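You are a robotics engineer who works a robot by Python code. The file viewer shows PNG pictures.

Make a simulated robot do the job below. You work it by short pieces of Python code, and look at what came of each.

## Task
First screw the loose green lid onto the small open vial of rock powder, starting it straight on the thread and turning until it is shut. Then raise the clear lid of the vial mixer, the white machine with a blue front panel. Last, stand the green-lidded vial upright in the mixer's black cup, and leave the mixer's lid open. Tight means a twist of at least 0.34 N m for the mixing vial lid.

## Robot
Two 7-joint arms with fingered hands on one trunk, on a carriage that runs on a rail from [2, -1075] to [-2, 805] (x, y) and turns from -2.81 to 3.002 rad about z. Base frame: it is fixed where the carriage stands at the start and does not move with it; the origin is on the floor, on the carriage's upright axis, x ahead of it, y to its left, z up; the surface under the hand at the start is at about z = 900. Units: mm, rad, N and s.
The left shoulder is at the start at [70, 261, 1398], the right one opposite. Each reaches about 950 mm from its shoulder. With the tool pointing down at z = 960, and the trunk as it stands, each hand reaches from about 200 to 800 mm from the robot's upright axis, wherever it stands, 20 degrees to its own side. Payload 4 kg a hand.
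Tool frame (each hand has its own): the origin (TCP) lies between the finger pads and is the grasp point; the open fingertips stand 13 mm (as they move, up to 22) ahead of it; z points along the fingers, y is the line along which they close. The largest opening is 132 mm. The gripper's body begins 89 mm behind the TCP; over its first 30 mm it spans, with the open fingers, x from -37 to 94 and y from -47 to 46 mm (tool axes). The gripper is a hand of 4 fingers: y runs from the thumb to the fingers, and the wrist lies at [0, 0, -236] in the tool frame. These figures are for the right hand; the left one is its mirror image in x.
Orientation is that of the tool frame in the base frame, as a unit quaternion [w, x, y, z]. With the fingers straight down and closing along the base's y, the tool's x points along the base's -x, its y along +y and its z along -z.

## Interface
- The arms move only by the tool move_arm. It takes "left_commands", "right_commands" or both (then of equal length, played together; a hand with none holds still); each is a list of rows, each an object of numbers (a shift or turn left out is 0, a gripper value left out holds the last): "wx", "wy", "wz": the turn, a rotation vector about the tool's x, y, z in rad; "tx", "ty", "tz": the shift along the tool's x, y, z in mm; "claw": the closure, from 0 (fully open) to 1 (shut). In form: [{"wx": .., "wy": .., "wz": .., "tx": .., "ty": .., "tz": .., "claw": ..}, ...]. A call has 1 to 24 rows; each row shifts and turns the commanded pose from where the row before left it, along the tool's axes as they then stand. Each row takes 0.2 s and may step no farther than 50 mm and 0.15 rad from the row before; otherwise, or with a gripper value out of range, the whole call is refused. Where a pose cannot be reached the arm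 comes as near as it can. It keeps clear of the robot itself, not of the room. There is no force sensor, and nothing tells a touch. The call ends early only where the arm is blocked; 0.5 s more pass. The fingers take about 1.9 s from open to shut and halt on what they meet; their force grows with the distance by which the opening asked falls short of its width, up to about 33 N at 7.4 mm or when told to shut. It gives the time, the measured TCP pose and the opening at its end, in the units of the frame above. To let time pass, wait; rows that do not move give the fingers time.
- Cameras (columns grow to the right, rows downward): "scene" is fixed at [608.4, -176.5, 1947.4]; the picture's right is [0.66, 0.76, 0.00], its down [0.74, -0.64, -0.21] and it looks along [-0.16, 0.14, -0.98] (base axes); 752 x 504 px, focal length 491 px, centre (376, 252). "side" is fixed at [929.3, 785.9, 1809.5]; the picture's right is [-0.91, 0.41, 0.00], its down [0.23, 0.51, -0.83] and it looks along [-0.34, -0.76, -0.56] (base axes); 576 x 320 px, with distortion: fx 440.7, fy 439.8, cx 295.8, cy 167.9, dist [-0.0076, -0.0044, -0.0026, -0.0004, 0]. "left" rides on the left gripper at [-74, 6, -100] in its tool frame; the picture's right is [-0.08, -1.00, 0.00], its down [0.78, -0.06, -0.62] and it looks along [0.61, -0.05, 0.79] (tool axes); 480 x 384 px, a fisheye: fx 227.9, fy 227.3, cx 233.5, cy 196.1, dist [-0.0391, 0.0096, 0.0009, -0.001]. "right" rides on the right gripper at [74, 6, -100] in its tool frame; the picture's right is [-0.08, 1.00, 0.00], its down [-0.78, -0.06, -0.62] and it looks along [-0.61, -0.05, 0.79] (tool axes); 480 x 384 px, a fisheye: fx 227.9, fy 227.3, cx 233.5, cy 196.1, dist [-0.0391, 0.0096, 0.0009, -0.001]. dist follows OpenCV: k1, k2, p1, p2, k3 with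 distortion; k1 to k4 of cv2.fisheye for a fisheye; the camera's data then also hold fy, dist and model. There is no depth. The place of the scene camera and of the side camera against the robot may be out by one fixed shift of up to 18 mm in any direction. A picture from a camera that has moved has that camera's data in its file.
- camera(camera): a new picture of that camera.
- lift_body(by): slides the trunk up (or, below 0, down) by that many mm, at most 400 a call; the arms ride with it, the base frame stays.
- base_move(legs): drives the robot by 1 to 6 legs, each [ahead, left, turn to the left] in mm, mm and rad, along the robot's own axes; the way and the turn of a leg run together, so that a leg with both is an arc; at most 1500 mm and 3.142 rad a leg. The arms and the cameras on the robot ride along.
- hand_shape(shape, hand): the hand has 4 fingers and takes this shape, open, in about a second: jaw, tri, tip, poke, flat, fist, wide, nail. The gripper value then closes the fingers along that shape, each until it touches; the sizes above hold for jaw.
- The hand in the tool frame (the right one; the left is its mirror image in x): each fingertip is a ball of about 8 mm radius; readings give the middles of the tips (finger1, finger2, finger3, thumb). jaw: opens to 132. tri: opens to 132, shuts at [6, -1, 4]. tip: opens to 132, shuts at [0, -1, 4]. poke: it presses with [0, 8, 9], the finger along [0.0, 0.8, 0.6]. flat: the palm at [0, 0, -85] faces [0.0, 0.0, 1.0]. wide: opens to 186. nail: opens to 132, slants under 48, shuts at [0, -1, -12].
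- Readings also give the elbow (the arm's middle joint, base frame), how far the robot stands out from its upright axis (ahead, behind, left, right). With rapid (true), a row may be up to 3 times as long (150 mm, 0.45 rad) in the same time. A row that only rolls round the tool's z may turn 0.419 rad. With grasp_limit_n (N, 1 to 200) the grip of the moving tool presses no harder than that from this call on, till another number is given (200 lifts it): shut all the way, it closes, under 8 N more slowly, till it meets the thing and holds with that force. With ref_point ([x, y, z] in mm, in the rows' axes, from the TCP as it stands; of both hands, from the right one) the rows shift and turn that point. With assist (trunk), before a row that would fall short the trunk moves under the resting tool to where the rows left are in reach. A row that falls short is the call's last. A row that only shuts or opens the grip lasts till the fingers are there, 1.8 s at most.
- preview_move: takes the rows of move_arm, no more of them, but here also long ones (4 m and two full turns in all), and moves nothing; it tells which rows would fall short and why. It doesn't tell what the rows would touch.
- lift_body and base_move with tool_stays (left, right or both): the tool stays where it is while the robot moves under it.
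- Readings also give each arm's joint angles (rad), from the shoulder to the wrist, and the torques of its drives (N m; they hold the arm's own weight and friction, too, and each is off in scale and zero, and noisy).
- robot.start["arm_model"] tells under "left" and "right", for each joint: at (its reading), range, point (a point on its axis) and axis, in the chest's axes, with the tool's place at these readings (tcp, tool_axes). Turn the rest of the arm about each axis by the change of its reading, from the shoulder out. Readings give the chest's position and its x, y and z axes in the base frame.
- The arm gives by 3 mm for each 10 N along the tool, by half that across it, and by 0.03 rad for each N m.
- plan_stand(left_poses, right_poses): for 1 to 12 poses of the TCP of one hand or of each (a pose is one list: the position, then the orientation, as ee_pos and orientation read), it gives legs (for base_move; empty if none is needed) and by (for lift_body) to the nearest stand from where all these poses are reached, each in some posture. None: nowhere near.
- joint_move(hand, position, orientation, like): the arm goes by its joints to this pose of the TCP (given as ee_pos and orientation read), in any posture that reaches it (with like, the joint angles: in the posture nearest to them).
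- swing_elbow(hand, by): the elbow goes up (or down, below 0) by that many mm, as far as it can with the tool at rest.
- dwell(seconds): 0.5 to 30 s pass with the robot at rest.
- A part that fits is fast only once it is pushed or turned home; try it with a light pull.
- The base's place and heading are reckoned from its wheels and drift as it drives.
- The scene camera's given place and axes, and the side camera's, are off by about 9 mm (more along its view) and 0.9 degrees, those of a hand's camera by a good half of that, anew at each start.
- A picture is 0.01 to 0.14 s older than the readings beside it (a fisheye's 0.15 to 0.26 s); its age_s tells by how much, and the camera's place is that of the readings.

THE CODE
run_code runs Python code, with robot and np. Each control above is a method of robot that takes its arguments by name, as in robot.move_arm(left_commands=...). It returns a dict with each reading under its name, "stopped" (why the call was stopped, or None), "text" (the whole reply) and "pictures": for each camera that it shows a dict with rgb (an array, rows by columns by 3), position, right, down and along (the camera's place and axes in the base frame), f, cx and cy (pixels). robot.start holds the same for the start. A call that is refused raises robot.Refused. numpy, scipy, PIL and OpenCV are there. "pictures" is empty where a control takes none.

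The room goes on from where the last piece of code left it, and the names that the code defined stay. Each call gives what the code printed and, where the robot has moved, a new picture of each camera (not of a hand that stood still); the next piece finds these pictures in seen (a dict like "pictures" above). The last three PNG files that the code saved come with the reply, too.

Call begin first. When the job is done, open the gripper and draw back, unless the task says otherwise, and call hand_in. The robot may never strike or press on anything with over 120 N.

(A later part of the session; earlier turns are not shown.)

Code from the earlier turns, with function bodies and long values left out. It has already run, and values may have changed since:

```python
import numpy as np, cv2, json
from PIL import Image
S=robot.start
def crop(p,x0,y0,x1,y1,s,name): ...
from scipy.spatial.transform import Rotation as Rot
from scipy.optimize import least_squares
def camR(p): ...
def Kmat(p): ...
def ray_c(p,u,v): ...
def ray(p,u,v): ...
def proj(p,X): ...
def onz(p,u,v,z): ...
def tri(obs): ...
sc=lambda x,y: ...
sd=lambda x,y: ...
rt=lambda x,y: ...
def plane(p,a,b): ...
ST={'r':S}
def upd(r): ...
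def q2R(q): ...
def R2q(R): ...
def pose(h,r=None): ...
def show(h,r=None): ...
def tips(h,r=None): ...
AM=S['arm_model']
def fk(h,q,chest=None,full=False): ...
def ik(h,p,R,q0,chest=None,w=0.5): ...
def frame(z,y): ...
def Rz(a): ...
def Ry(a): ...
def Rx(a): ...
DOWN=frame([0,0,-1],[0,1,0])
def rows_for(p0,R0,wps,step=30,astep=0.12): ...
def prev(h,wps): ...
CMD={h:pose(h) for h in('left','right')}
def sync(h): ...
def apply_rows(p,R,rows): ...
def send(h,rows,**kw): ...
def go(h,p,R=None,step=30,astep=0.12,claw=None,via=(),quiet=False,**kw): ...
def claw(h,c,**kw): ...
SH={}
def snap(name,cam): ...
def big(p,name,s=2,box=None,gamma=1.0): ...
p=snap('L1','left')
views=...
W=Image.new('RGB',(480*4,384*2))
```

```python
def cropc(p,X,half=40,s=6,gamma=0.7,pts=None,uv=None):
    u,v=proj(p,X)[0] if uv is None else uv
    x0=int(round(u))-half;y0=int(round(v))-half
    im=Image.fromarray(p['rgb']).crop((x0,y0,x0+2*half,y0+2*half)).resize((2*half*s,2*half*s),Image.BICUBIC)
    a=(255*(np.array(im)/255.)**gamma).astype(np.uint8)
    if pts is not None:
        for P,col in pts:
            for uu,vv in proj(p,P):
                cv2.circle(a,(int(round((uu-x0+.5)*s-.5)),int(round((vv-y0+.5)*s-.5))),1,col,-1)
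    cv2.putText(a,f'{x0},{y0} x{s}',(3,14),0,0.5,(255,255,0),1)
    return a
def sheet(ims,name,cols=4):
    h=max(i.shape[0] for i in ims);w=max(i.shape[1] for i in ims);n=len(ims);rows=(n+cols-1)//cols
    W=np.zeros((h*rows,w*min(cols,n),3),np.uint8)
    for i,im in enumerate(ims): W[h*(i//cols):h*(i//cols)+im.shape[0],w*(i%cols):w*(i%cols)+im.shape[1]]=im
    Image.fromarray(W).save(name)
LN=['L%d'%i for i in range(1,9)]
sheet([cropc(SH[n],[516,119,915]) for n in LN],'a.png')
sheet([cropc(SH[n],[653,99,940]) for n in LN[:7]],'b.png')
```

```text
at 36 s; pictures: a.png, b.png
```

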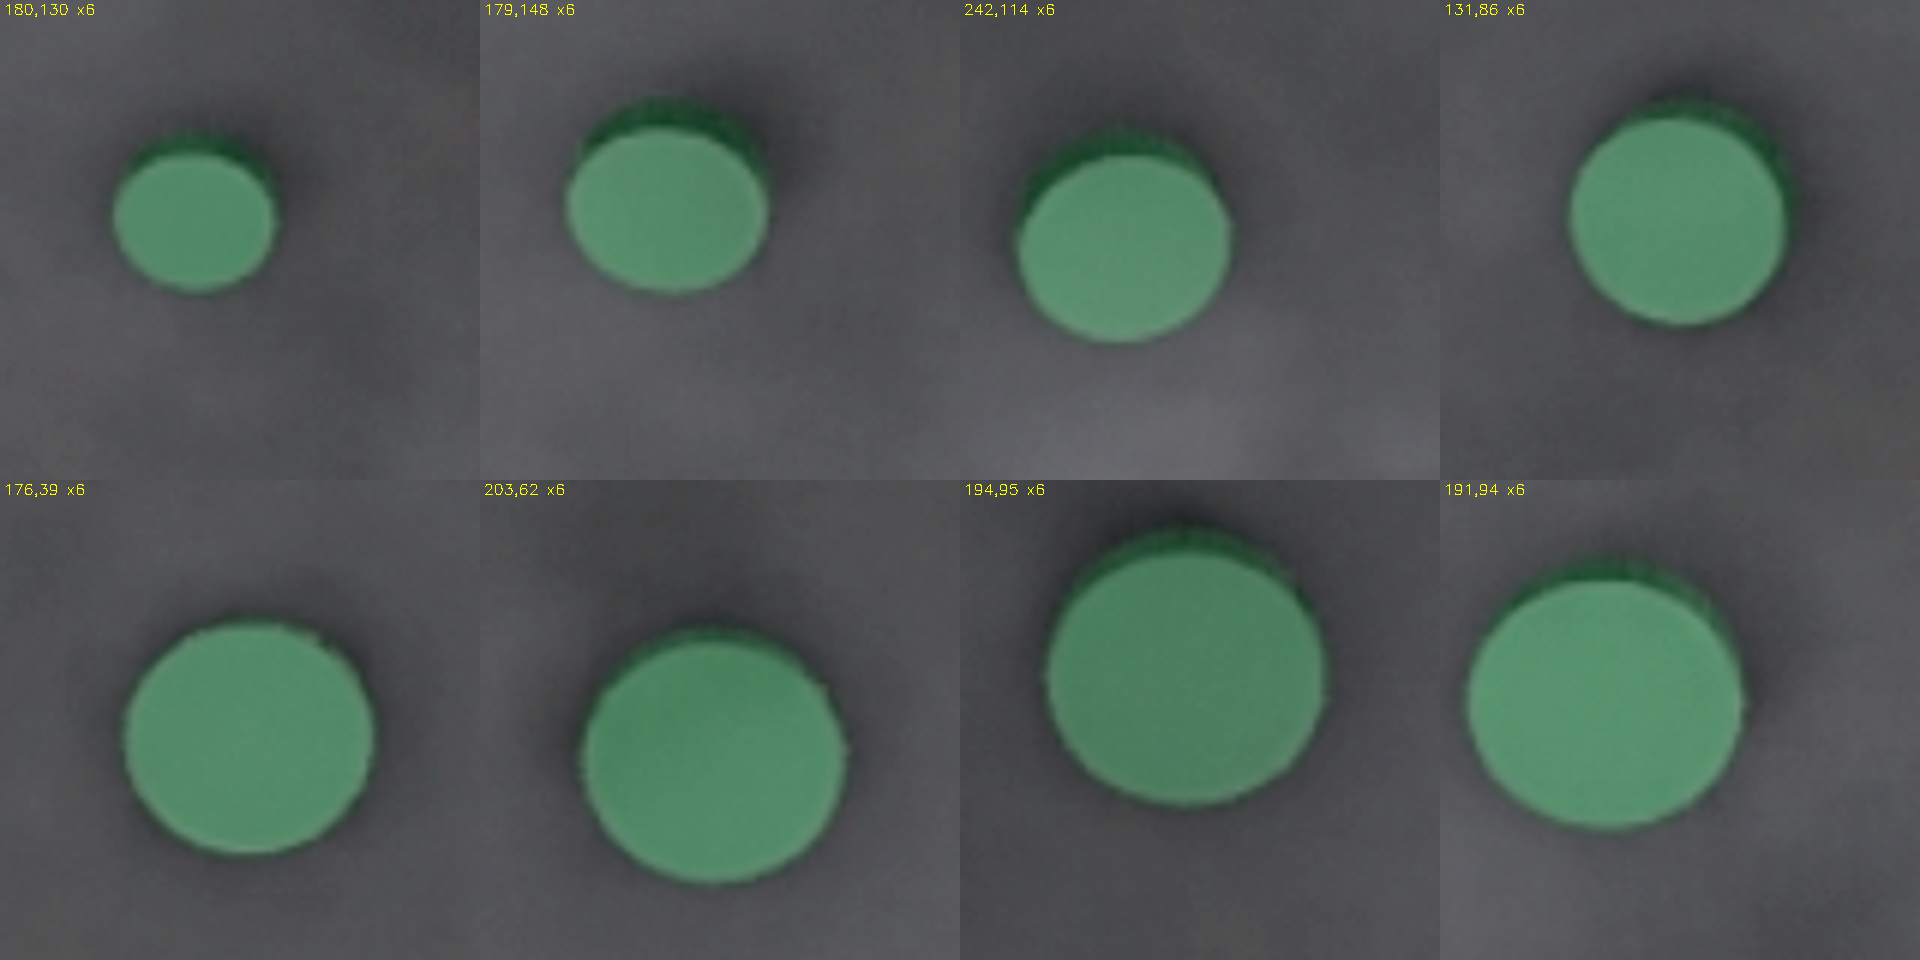

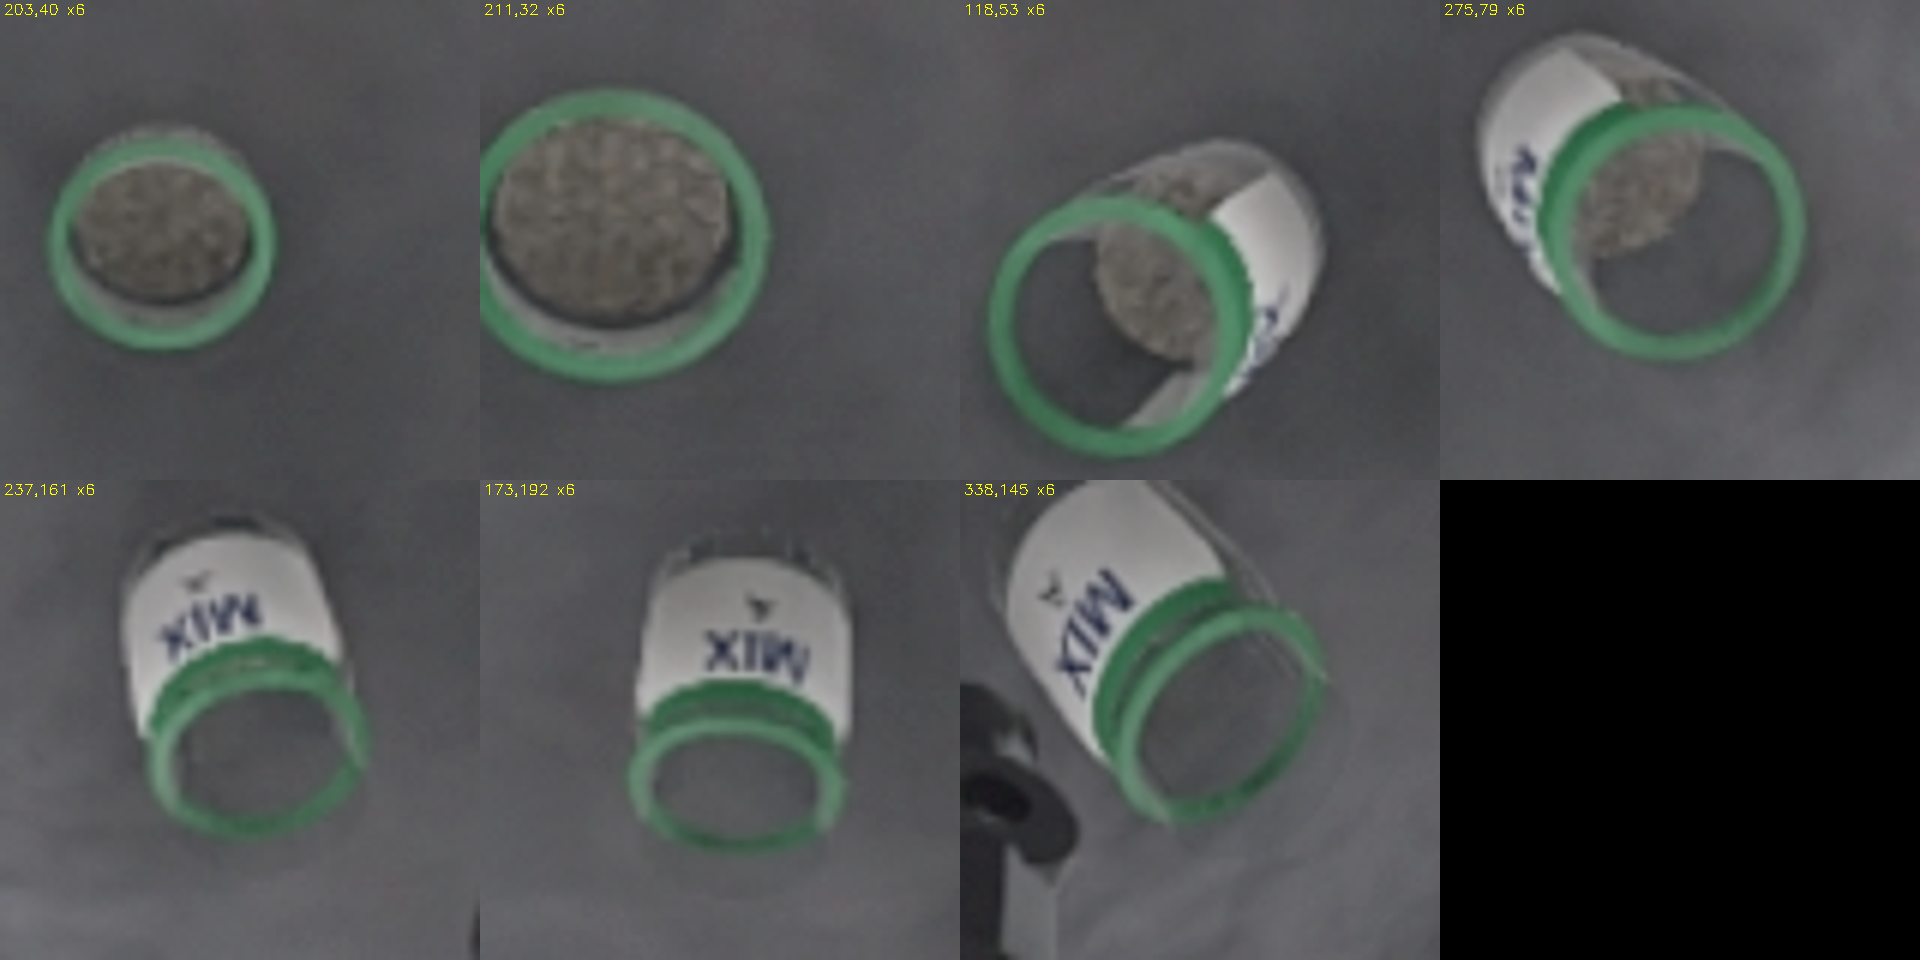

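```python
for n in LN:
    p=SH[n]; tp,tR=p['tool']
    print(n,tR.T@(p['position']-tp),np.round(tR.T@p['along'],4).tolist(),np.round(tR.T@p['right'],4).tolist(), fk('left',p['read']['left_joint angles'],p['read']['chest position'])[0]-tp)
def circ(c,r,n=72,R=None):
    a=np.linspace(0,2*np.pi,n,endpoint=False); P=np.c_[r*np.cos(a),r*np.sin(a),0*a]
    return np.array(c)+(P if R is None else P@R.T)
def lid_edge(p,X):
    u,v=proj(p,X)[0]; im=p['rgb'].astype(np.float32); s=4
    x0=max(int(u)-45,0);y0=max(int(v)-45,0)
    g=cv2.resize(im[y0:y0+90,x0:x0+90],None,fx=s,fy=s,interpolation=cv2.INTER_CUBIC)
    gr=g[...,1]-(g[...,0]+g[...,2])/2
    top=np.median(g[...,1][gr>25]); m=((g[...,1]>(top+52)/2)&(gr>10)).astype(np.uint8)
    cs,_=cv2.findContours(m,cv2.RETR_EXTERNAL,cv2.CHAIN_APPROX_NONE); c=max(cs,key=cv2.contourArea)[:,0]
    c=(c+.5)/s-.5+[x0,y0]; return c[np.linspace(0,len(c)-1,24).astype(int)]
LE={n:lid_edge(SH[n],[516,119,915]) for n in LN}
# vial ring: outer edge points picked from the sheet
def sp(x0,y0,ox,oy,pts): return np.array([[x0+(x-ox+.5)/6-.5,y0+(y-oy+.5)/6-.5] for x,y in pts])
VE={'L1':sp(203,40,0,0,[(49,243),(277,243),(163,351),(163,137)]),
'L2':sp(211,32,480,0,[(771,235),(612,88),(612,384),(724,340),(500,338)]),
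'L3':sp(118,53,960,0,[(989,322),(1120,458),(1112,196),(1028,233),(1030,420)]),
'L4':sp(275,79,1440,0,[(1806,228),(1675,361),(1688,106),(1768,322),(1590,325)]),
'L5':sp(237,161,0,480,[(148,768),(369,745),(250,838),(268,668)]),
'L6':sp(173,192,480,480,[(629,782),(846,787),(737,854),(738,717)]),
'L7':sp(338,145,960,480,[(1113,758),(1325,670),(1185,826),(1255,604)])}
def corr(p,d):
    q=dict(p); Rc=camR(p); U,_,Vt=np.linalg.svd(Rc); Rc=U@Vt
    q['position']=np.array(p['position'])+Rc@d[:3]; Rn=Rc@Rot.from_rotvec(d[3:6]).as_matrix()
    q['right'],q['down'],q['along']=Rn.T; return q
def cres(p,pts,c,r):
    out=[]
    for u,v in pts:
        X=onz(p,u,v,c[2]); out.append(np.hypot(*(X[:2]-c[:2]))-r)
    return np.array(out)
def res(x):
    d=x[:6]; lid=x[6:10]; vi=x[10:14]; out=[d[:3]/5,d[3:]/0.01]
    for i,n in enumerate(LN):
        e=x[14+6*i:20+6*i]; out+= [e[:3]/0.7,e[3:]/0.002]
        p=corr(SH[n],d+e)
        out.append(cres(p,LE[n][::2],lid[:3],lid[3])/0.4)
        if n in VE: out.append(cres(p,VE[n],vi[:3],vi[3])/0.4)
    return np.concatenate(out)
x0=np.r_[np.zeros(6),516,119,915,19,653,99,962,19,np.zeros(48)]
s=least_squares(res,x0,x_scale=np.r_[[1,1,1,.003,.003,.003],np.ones(8),[1,1,1,.003,.003,.003]*8]); x=s.x
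cov=np.linalg.inv(s.jac.T@s.jac); sd_=np.sqrt(np.diag(cov))
print('cam',x[:3],np.degrees(x[3:6]),sd_[:3],np.degrees(sd_[3:6]));print('lid',x[6:10],sd_[6:10]);print('vial',x[10:14],sd_[10:14]);print(np.sqrt(np.mean(s.fun**2)));print(x[14:].reshape(-1,6)*[1,1,1,57,57,57])
DL=x[:6].copy(); LID=x[6:10].copy(); VIAL=x[10:14].copy(); EL={n:x[14+6*i:20+6*i] for i,n in enumerate(LN)}
```

```text
L1 [ -71.9     4.8  -100.56] [0.618, -0.0484, 0.7848] [-0.0784, -0.9969, 0.0003] [-1.21  1.06  0.13]
L2 [ -73.7     5.9  -100.85] [0.6155, -0.0476, 0.7867] [-0.077, -0.997, -0.0001] [ 1.35 -0.15  0.45]
L3 [-74.44   4.7  -98.55] [0.6139, -0.0516, 0.7876] [-0.0822, -0.9966, -0.0012] [-1.89  0.83 -1.51]
L4 [ -70.85    6.79 -100.53] [0.6152, -0.0484, 0.787] [-0.0753, -0.9972, -0.0024] [ 0.19 -0.3   0.4 ]
L5 [ -73.72    6.27 -100.3 ] [0.6148, -0.0434, 0.7876] [-0.0735, -0.9972, 0.0025] [-0.21  1.31  0.87]
L6 [ -73.52    6.01 -100.95] [0.6141, -0.0465, 0.7878] [-0.0747, -0.9972, -0.0007] [-0.83  0.5  -0.49]
L7 [-72.6    7.45 -99.78] [0.6129, -0.0516, 0.7884] [-0.0842, -0.9965, 0.0001] [-1.34 -0.91 -0.09]
L8 [ -73.9     6.8  -100.97] [0.6154, -0.0513, 0.7866] [-0.0796, -0.9968, -0.0028] [0.9  0.75 1.37]
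cam [ 5.   -4.68 -4.23] [-0.32  0.2   0.47] [0.89 3.17 3.97] [0.17 0.26 0.33]
lid [519.57 125.08 904.92  19.69] [0.47 0.44 5.35 0.17]
vial [658.34 107.06 947.11  20.51] [0.8  0.73 5.2  0.17]
0.5594792868097475
[[ 0.03 -0.4   0.03  0.03  0.01 -0.  ]
 [ 0.41  0.1   0.51 -0.02  0.05  0.01]
 [-0.33  0.82 -0.88 -0.05 -0.03 -0.  ]
 [-0.57 -0.88  0.31  0.07 -0.04 -0.01]
 [ 0.31  0.22 -0.47 -0.03  0.05 -0.03]
 [-0.07 -0.39 -0.04  0.02 -0.03  0.04]
 [ 0.34  0.74  0.2  -0.06 -0.01  0.01]
 [-0.01 -0.31  0.26  0.03  0.    0.  ]]
at 36 s; pictures: none, as the robot has not moved
```

```python
views=[('L9',[540,130,1020],Rx(-35)@DOWN),('L10',[570,150,1010],Rx(-45)@Rz(90)@DOWN),('L11',[500,120,1010],Ry(-45)@DOWN),('L12',[560,100,1020],Rx(25)@Rz(-60)@DOWN)]
q=ST['r']['left_joint angles']
for nm,pp,R in views:
    q,e=ik('left',np.array(pp),R,q); print(nm,R[:,2],q,e,fk('left',q,full=True)[2][[3,5]])
for nm,pp,R in views:
    r=go('left',pp,R,astep=0.12)
    if r['stopped']: break
    robot.dwell(seconds=0.5); snap(nm,'left')
sheet([SH[v[0]]['rgb'] for v in views],'a.png',2)
```

```text
L9 [ 0.   -0.57 -0.82] [ 1.21  0.81 -1.65  1.54 -1.25  0.86 -1.08] 0.00255697411199012 [[ 330.6   509.52 1298.08]
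 [ 540.1   265.65 1213.6 ]]
L10 [ 0.   -0.71 -0.71] [ 1.21  0.82 -1.77  1.4  -0.82  0.78  0.06] 0.0021298395036927643 [[ 325.96  512.65 1293.98]
 [ 569.92  317.23 1177.09]]
L11 [ 0.71  0.   -0.71] [ 1.43  0.47 -2.    2.15 -2.73  1.48  0.37] 0.00490941861125507 [[ 409.42  405.11 1337.32]
 [ 332.91  120.08 1177.23]]
L12 [ 0.    0.42 -0.91] [ 1.38  0.17 -1.71  1.21 -1.89  1.73 -1.54] 0.00512925114646572 [[ 434.93  294.42 1324.66]
 [ 560.12    0.05 1234.23]]
left at [ 539.1  129.  1020.4] err [-0.9 -1.   0.4] rot err deg [-0.02  0.11 -0.03] open 132.1 q [1.237, 0.808, -1.682, 1.546, -1.232, 0.845, -1.084] chest z 1398.1
left at [ 571.3  147.9 1009.8] err [ 1.3 -2.1 -0.2] rot err deg [0.28 0.36 0.03] open 132.1 q [1.215, 0.817, -1.77, 1.4, -0.836, 0.784, 0.079] chest z 1395.3
left at [ 499.9  115.9 1011. ] err [-0.1 -4.1  1. ] rot err deg [-0.04  0.08  0.11] open 132.1 q [1.698, 0.229, -2.302, 2.135, -2.609, 1.354, 0.721] chest z 1393.3
left at [ 559.8   98.5 1021.9] err [-0.2 -1.5  1.9] rot err deg [-0.03  0.53  0.  ] open 132.1 q [1.651, 0.054, -2.201, 1.196, -1.443, 1.417, -1.522] chest z 1395.0
at 50 s; pictures: scene, left, side, a.png
```

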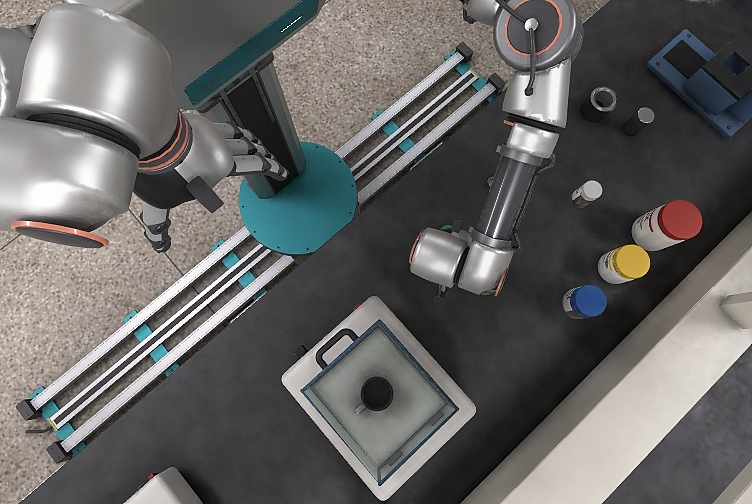

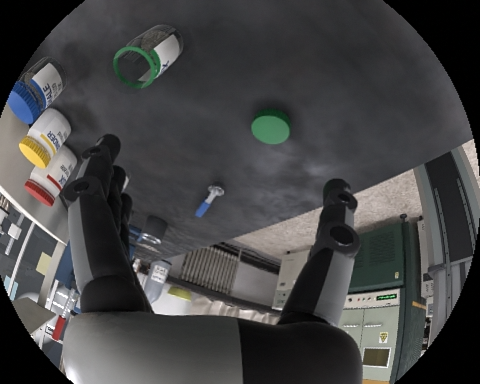

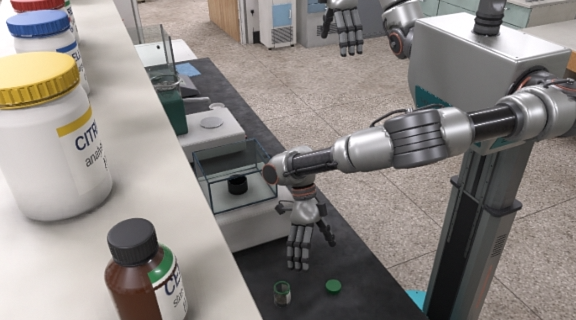

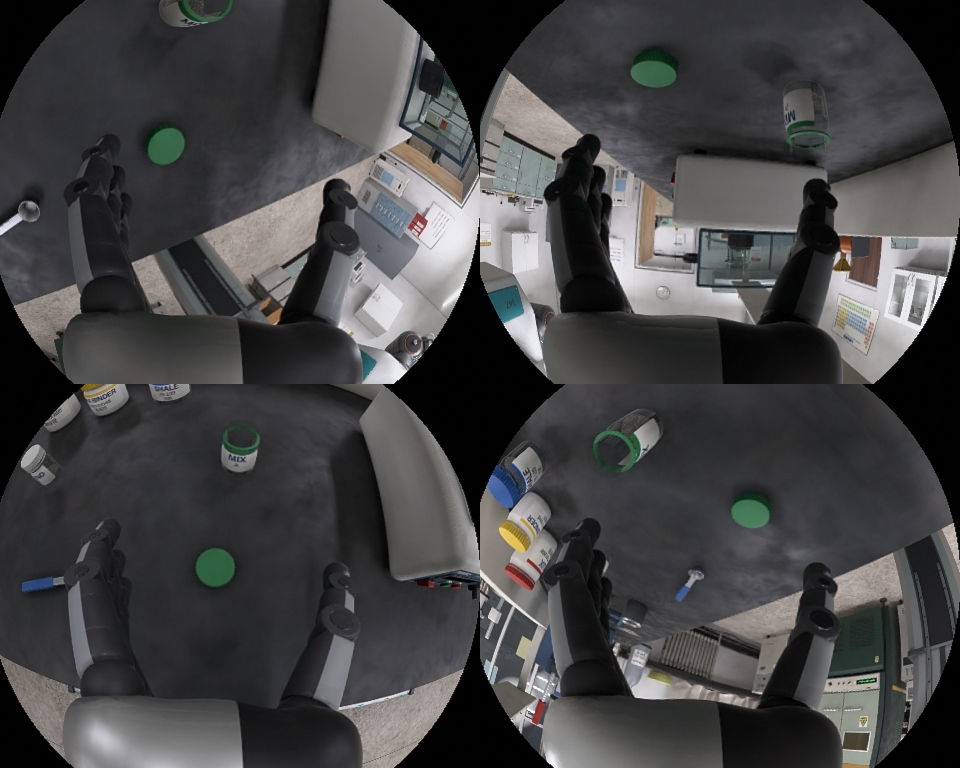

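```python
LN=['L%d'%i for i in range(1,13)]
for n in LN[8:]: LE[n]=lid_edge(corr(SH[n],DL),LID[:3])
def fitall():
    N=len(LN)
    x0=np.r_[DL,LID,VIAL,np.zeros(6*N)]
    s=least_squares(res,x0,x_scale=np.r_[[1,1,1,.003,.003,.003],np.ones(8),[1,1,1,.003,.003,.003]*N],loss='soft_l1'); x=s.x
    sd_=np.sqrt(np.diag(np.linalg.inv(s.jac.T@s.jac)))
    print('cam',x[:3],np.degrees(x[3:6]),sd_[:3],np.degrees(sd_[3:6]));print('lid',x[6:10],sd_[6:10]);print('vial',x[10:14],sd_[10:14]);print(np.sqrt(np.mean(s.fun**2)))
    return x
x=fitall(); DL=x[:6].copy(); LID=x[6:10].copy(); VIAL=x[10:14].copy(); EL={n:x[14+6*i:20+6*i] for i,n in enumerate(LN)}
print(x[14:].reshape(-1,6)*[1,1,1,57,57,57])
CL=lambda n:corr(SH[n],DL+EL.get(n,0))
ims=[]
for n in ['L9','L10','L11','L12']:
    ims.append(cropc(CL(n),LID[:3],pts=[(circ(LID[:3],LID[3],36),(255,0,0)),(circ(LID[:3]-[0,0,12],LID[3],36),(255,255,0))]))
for n in ['L6','L10','L11','L12']:
    ims.append(cropc(CL(n),VIAL[:3]-[0,0,25],half=48,s=5,pts=[(circ(VIAL[:3],VIAL[3],36),(255,0,0)),(circ([*VIAL[:2],LID[2]-12],22,36),(255,255,0))]))
sheet(ims,'a.png')
```

```text
cam [ 4.91 -0.28 -9.84] [-0.36  0.37  0.03] [0.9  1.01 1.72] [0.18 0.26 0.27]
lid [519.54 124.47 913.06  19.62] [0.46 0.45 0.95 0.18]
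vial [658.05 107.64 954.97  20.46] [0.9  0.66 0.88 0.19]
0.5694793506523679
[[-0.09 -0.34  0.08  0.03  0.02 -0.02]
 [ 0.27  0.24  0.59 -0.04  0.05 -0.01]
 [-0.21  1.03 -1.14 -0.04 -0.02  0.01]
 [-0.58 -0.77  0.16  0.04 -0.04 -0.02]
 [ 0.13  0.39 -0.5  -0.04  0.03 -0.02]
 [-0.38 -0.31 -0.    0.01 -0.07  0.04]
 [ 0.23  1.51  0.22 -0.05 -0.01  0.02]
 [ 0.35 -0.14  0.27  0.01  0.03  0.01]
 [ 0.22  0.32 -0.26 -0.04  0.03 -0.  ]
 [ 0.11 -0.19 -0.52  0.   -0.    0.  ]
 [-0.02 -0.24 -0.05  0.03 -0.    0.  ]
 [-0.07 -0.55  0.65  0.09 -0.01 -0.02]]
at 50 s; pictures: a.png
```

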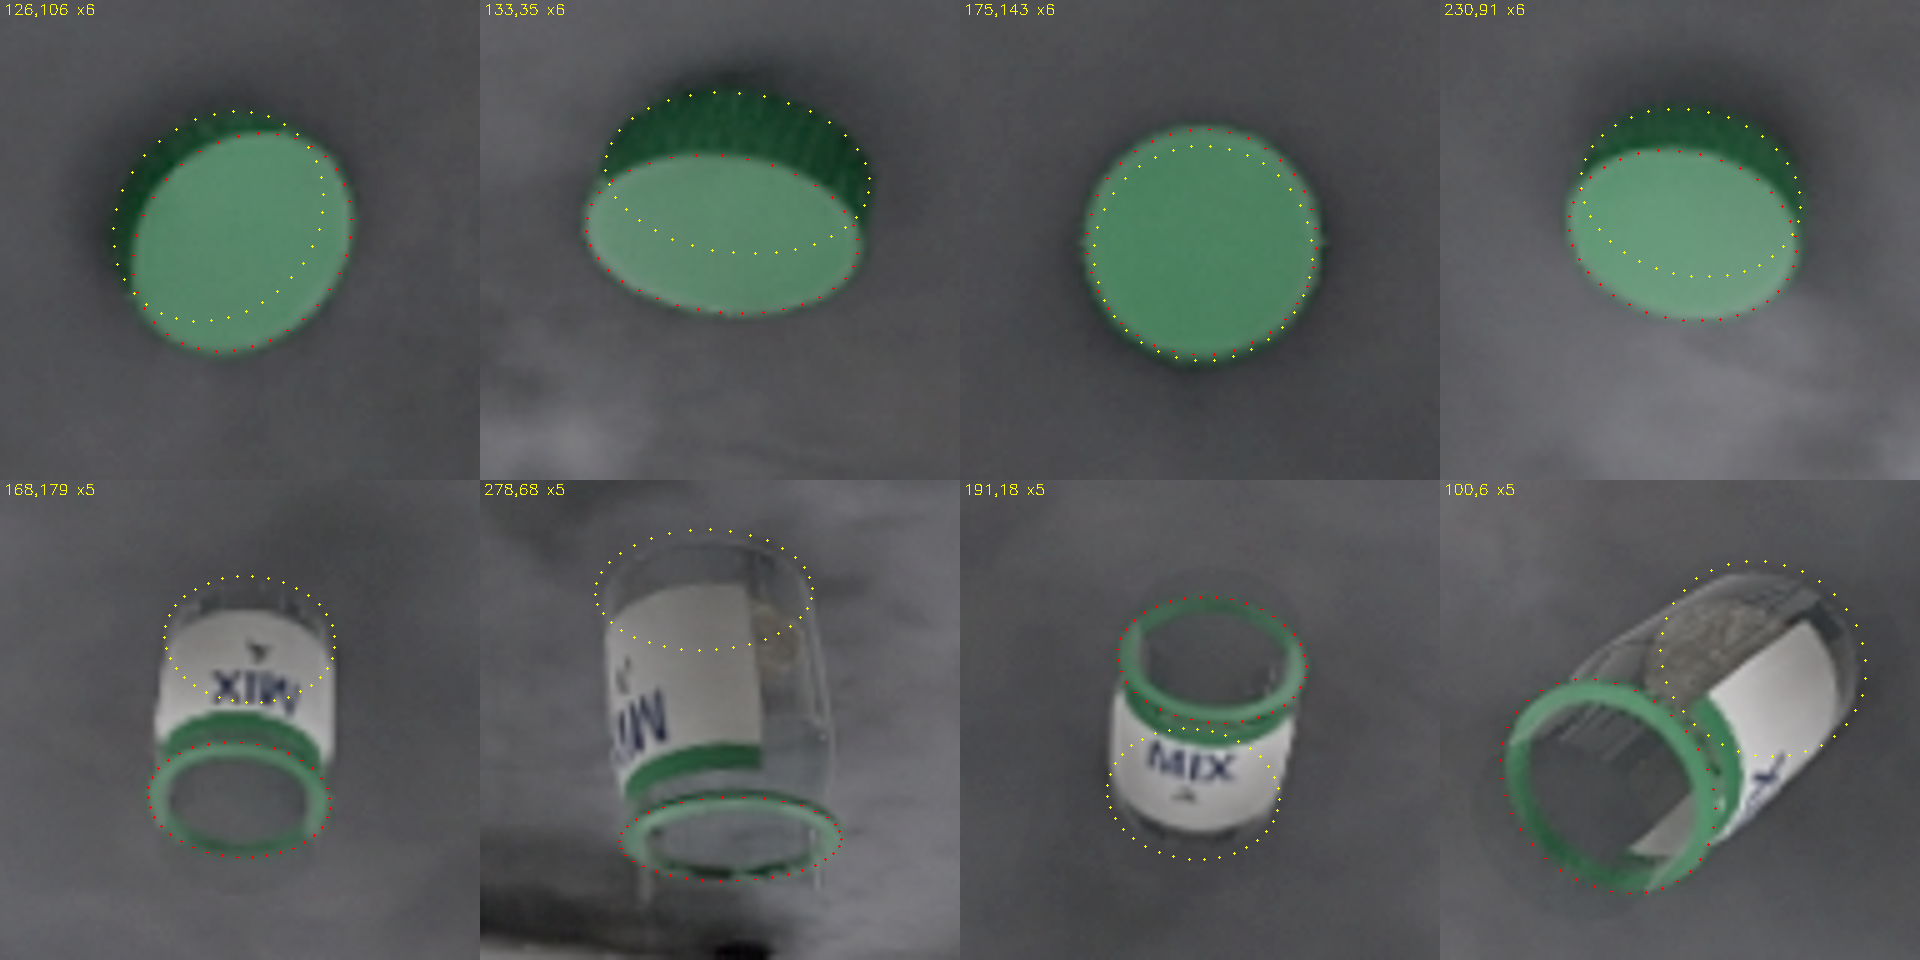

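```python
r=go('left',[519.5,126,1000],Rz(0)@DOWN,claw=0.66)
claw('left',0.7); p=snap('Lf','left'); p['tool']=pose('left')
big(p,'a.png',3,gamma=0.6)
def holdR(az,t):
    z=np.array([np.cos(np.radians(az))*np.cos(np.radians(t)),np.sin(np.radians(az))*np.cos(np.radians(t)),-np.sin(np.radians(t))])
    y=np.array([np.sin(np.radians(az)),-np.cos(np.radians(az)),0]); return frame(z,y)
rng=np.random.default_rng(0)
print('right now',ST['r']['right_joint angles'])
for az in (10,25,40):
    R=holdR(az,10)
    for q0 in ([0.8,0.8,1.2,1.5,0,0,0],[0.8,0.8,1.2,1.5,1.5,0.5,-1],[0.5,1.2,1.0,1.5,-1,0.8,2]):
        q,e=ik('right',np.array([655,107,936]),R,q0)
        print(az,q,round(e,2),fk('right',q,full=True)[2][[3,5]].ravel())
```

```text
left at [520.1 124.1 998.6] err [ 0.6 -1.9 -1.4] rot err deg [0.11 0.23 0.11] open 44.1 q [1.66, 0.421, -2.164, 1.567, -1.471, 1.021, -0.475] chest z 1392.8
left opening 38.2 [[-22.9, 27.5, 5.3], [-0.4, 26.6, 4.7], [23.5, 25.4, 5.6], [0.3, -27.5, 3.3]]
right now [-0.157, 2.56, 0.613, 1.974, -0.571, 1.414, 2.3]
10 [ 0.16 -0.35 -0.47  1.03 -1.57 -0.37  2.98] 28.5 [ 153.29 -120.   1058.29  431.54   56.1  1015.47]
10 [ 0.13 -0.38 -0.36  1.3   1.89  0.31 -0.6 ] 0.0 [ 144.26 -112.65 1059.34  425.85   66.54  977.11]
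10 [ 0.16 -0.35 -0.47  1.03 -1.57 -0.37  2.98] 28.5 [ 153.28 -119.97 1058.3   431.54   56.1  1015.46]
25 [ 0.12 -0.38 -0.38  1.13 -0.39 -0.01  1.66] 12.35 [ 140.79 -112.12 1058.82  450.     -7.65  979.64]
25 [ 0.28 -0.07 -0.6   1.31  2.54  0.25 -0.86] 0.0 [ 196.35 -216.29 1045.24  444.12    8.61  977.1 ]
25 [ 0.12 -0.38 -0.38  1.13 -0.39 -0.01  1.67] 12.35 [ 140.81 -112.13 1058.82  450.     -7.64  979.75]
40 [ 0.15 -0.38 -0.21  1.35  0.8  -0.46  0.41] 0.0 [ 152.85 -116.74 1059.57  476.77  -42.59  977.14]
40 [ 0.54  0.16 -0.98  1.27  2.72  0.16 -0.61] 0.01 [ 275.14 -295.54 1083.58  476.77  -42.61  977.1 ]
40 [ 0.19 -0.35 -0.14  0.97 -1.53  0.4   2.68] 0.01 [ 167.03 -131.53 1057.33  476.73  -42.57  977.09]
at 53 s; pictures: scene, left, side, a.png
```

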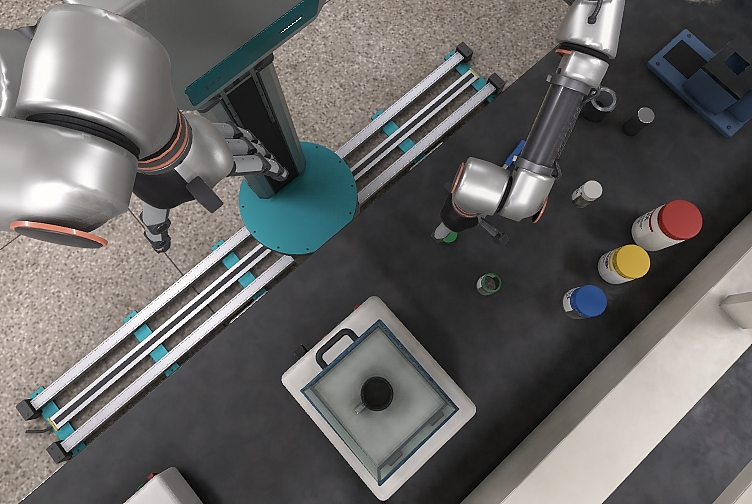

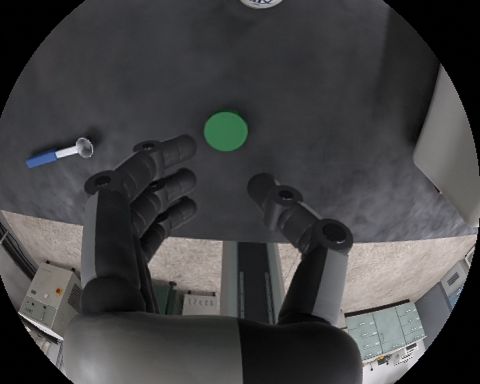

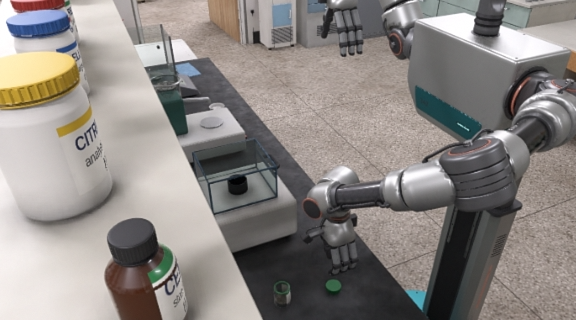

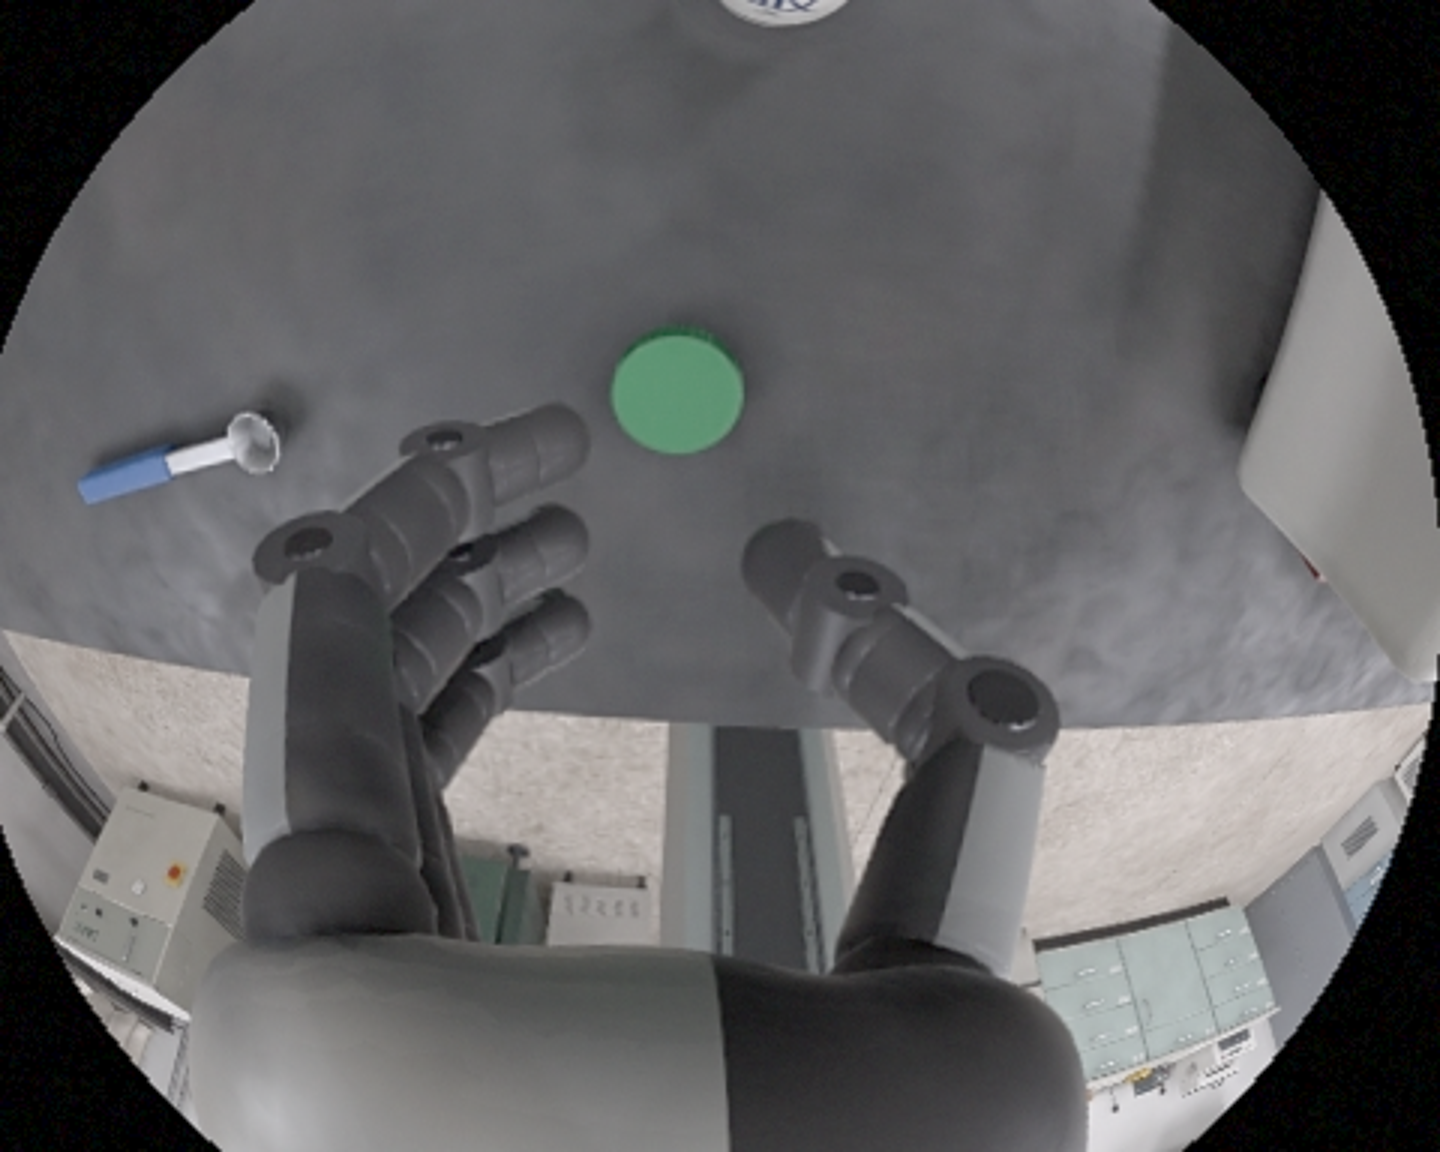

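```python
def axes_now(h,q):
    m=AM[h]; R=np.eye(3); out=[]
    for i in range(7):
        a=np.array(m['axis'][i],float); a/=np.linalg.norm(a); out.append(R@a)
        R=R@Rot.from_rotvec(a*(q[i]-m['at'][i])).as_matrix()
    return np.array(out)
def overlay_arm(p,name,s=2):
    a=np.array(Image.fromarray(p['rgb']).resize((p['rgb'].shape[1]*s,p['rgb'].shape[0]*s),Image.BICUBIC))
    for h in('left','right'):
        q=ST['r'][h+'_joint angles']; t,R,pts=fk(h,q,full=True); ax=axes_now(h,q)
        L=lambda A,B,c:cv2.line(a,tuple(int(v) for v in (proj(p,A)[0]+.5)*s),tuple(int(v) for v in (proj(p,B)[0]+.5)*s),c,1)
        L(pts[1],pts[3],(255,0,0));L(pts[3],pts[5],(255,0,0));L(pts[5],t,(255,0,0));L(pts[5],pts[5]+100*ax[5],(0,255,0));L(pts[3],pts[3]+100*ax[3],(0,255,0))
    Image.fromarray(a).save(name)
overlay_arm(seen['scene'],'a.png'); overlay_arm(seen['side'],'b.png',3)
pc=corr(SH['Lf'],DL); tp,tR=SH['Lf']['tool']
def ontool(u,v,x):
    o,d=ray(pc,u/3-.33,v/3-.33); o=tR.T@(o-tp); d=tR.T@d; return o+d*(x-o[0])/d[0]
print('PIP',ontool(308,543,-33),'DIP',ontool(444,440,-32),'tip',ontool(555,438,-23),'thumb PIP',ontool(1002,698,-11),'thumb DIP',ontool(857,584,-10),'tip',ontool(785,563,0),'MCP',ontool(330,880,-23))
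```

```text
PIP [-33.    47.66 -43.9 ] DIP [-32.    38.48 -12.45] tip [-23.    23.79   7.68] thumb PIP [-11.   -50.99 -42.64] thumb DIP [-10.   -32.29 -14.8 ] tip [  0.   -22.84   3.99] MCP [-23.    31.44 -83.35]
at 53 s; pictures: a.png, b.png
```

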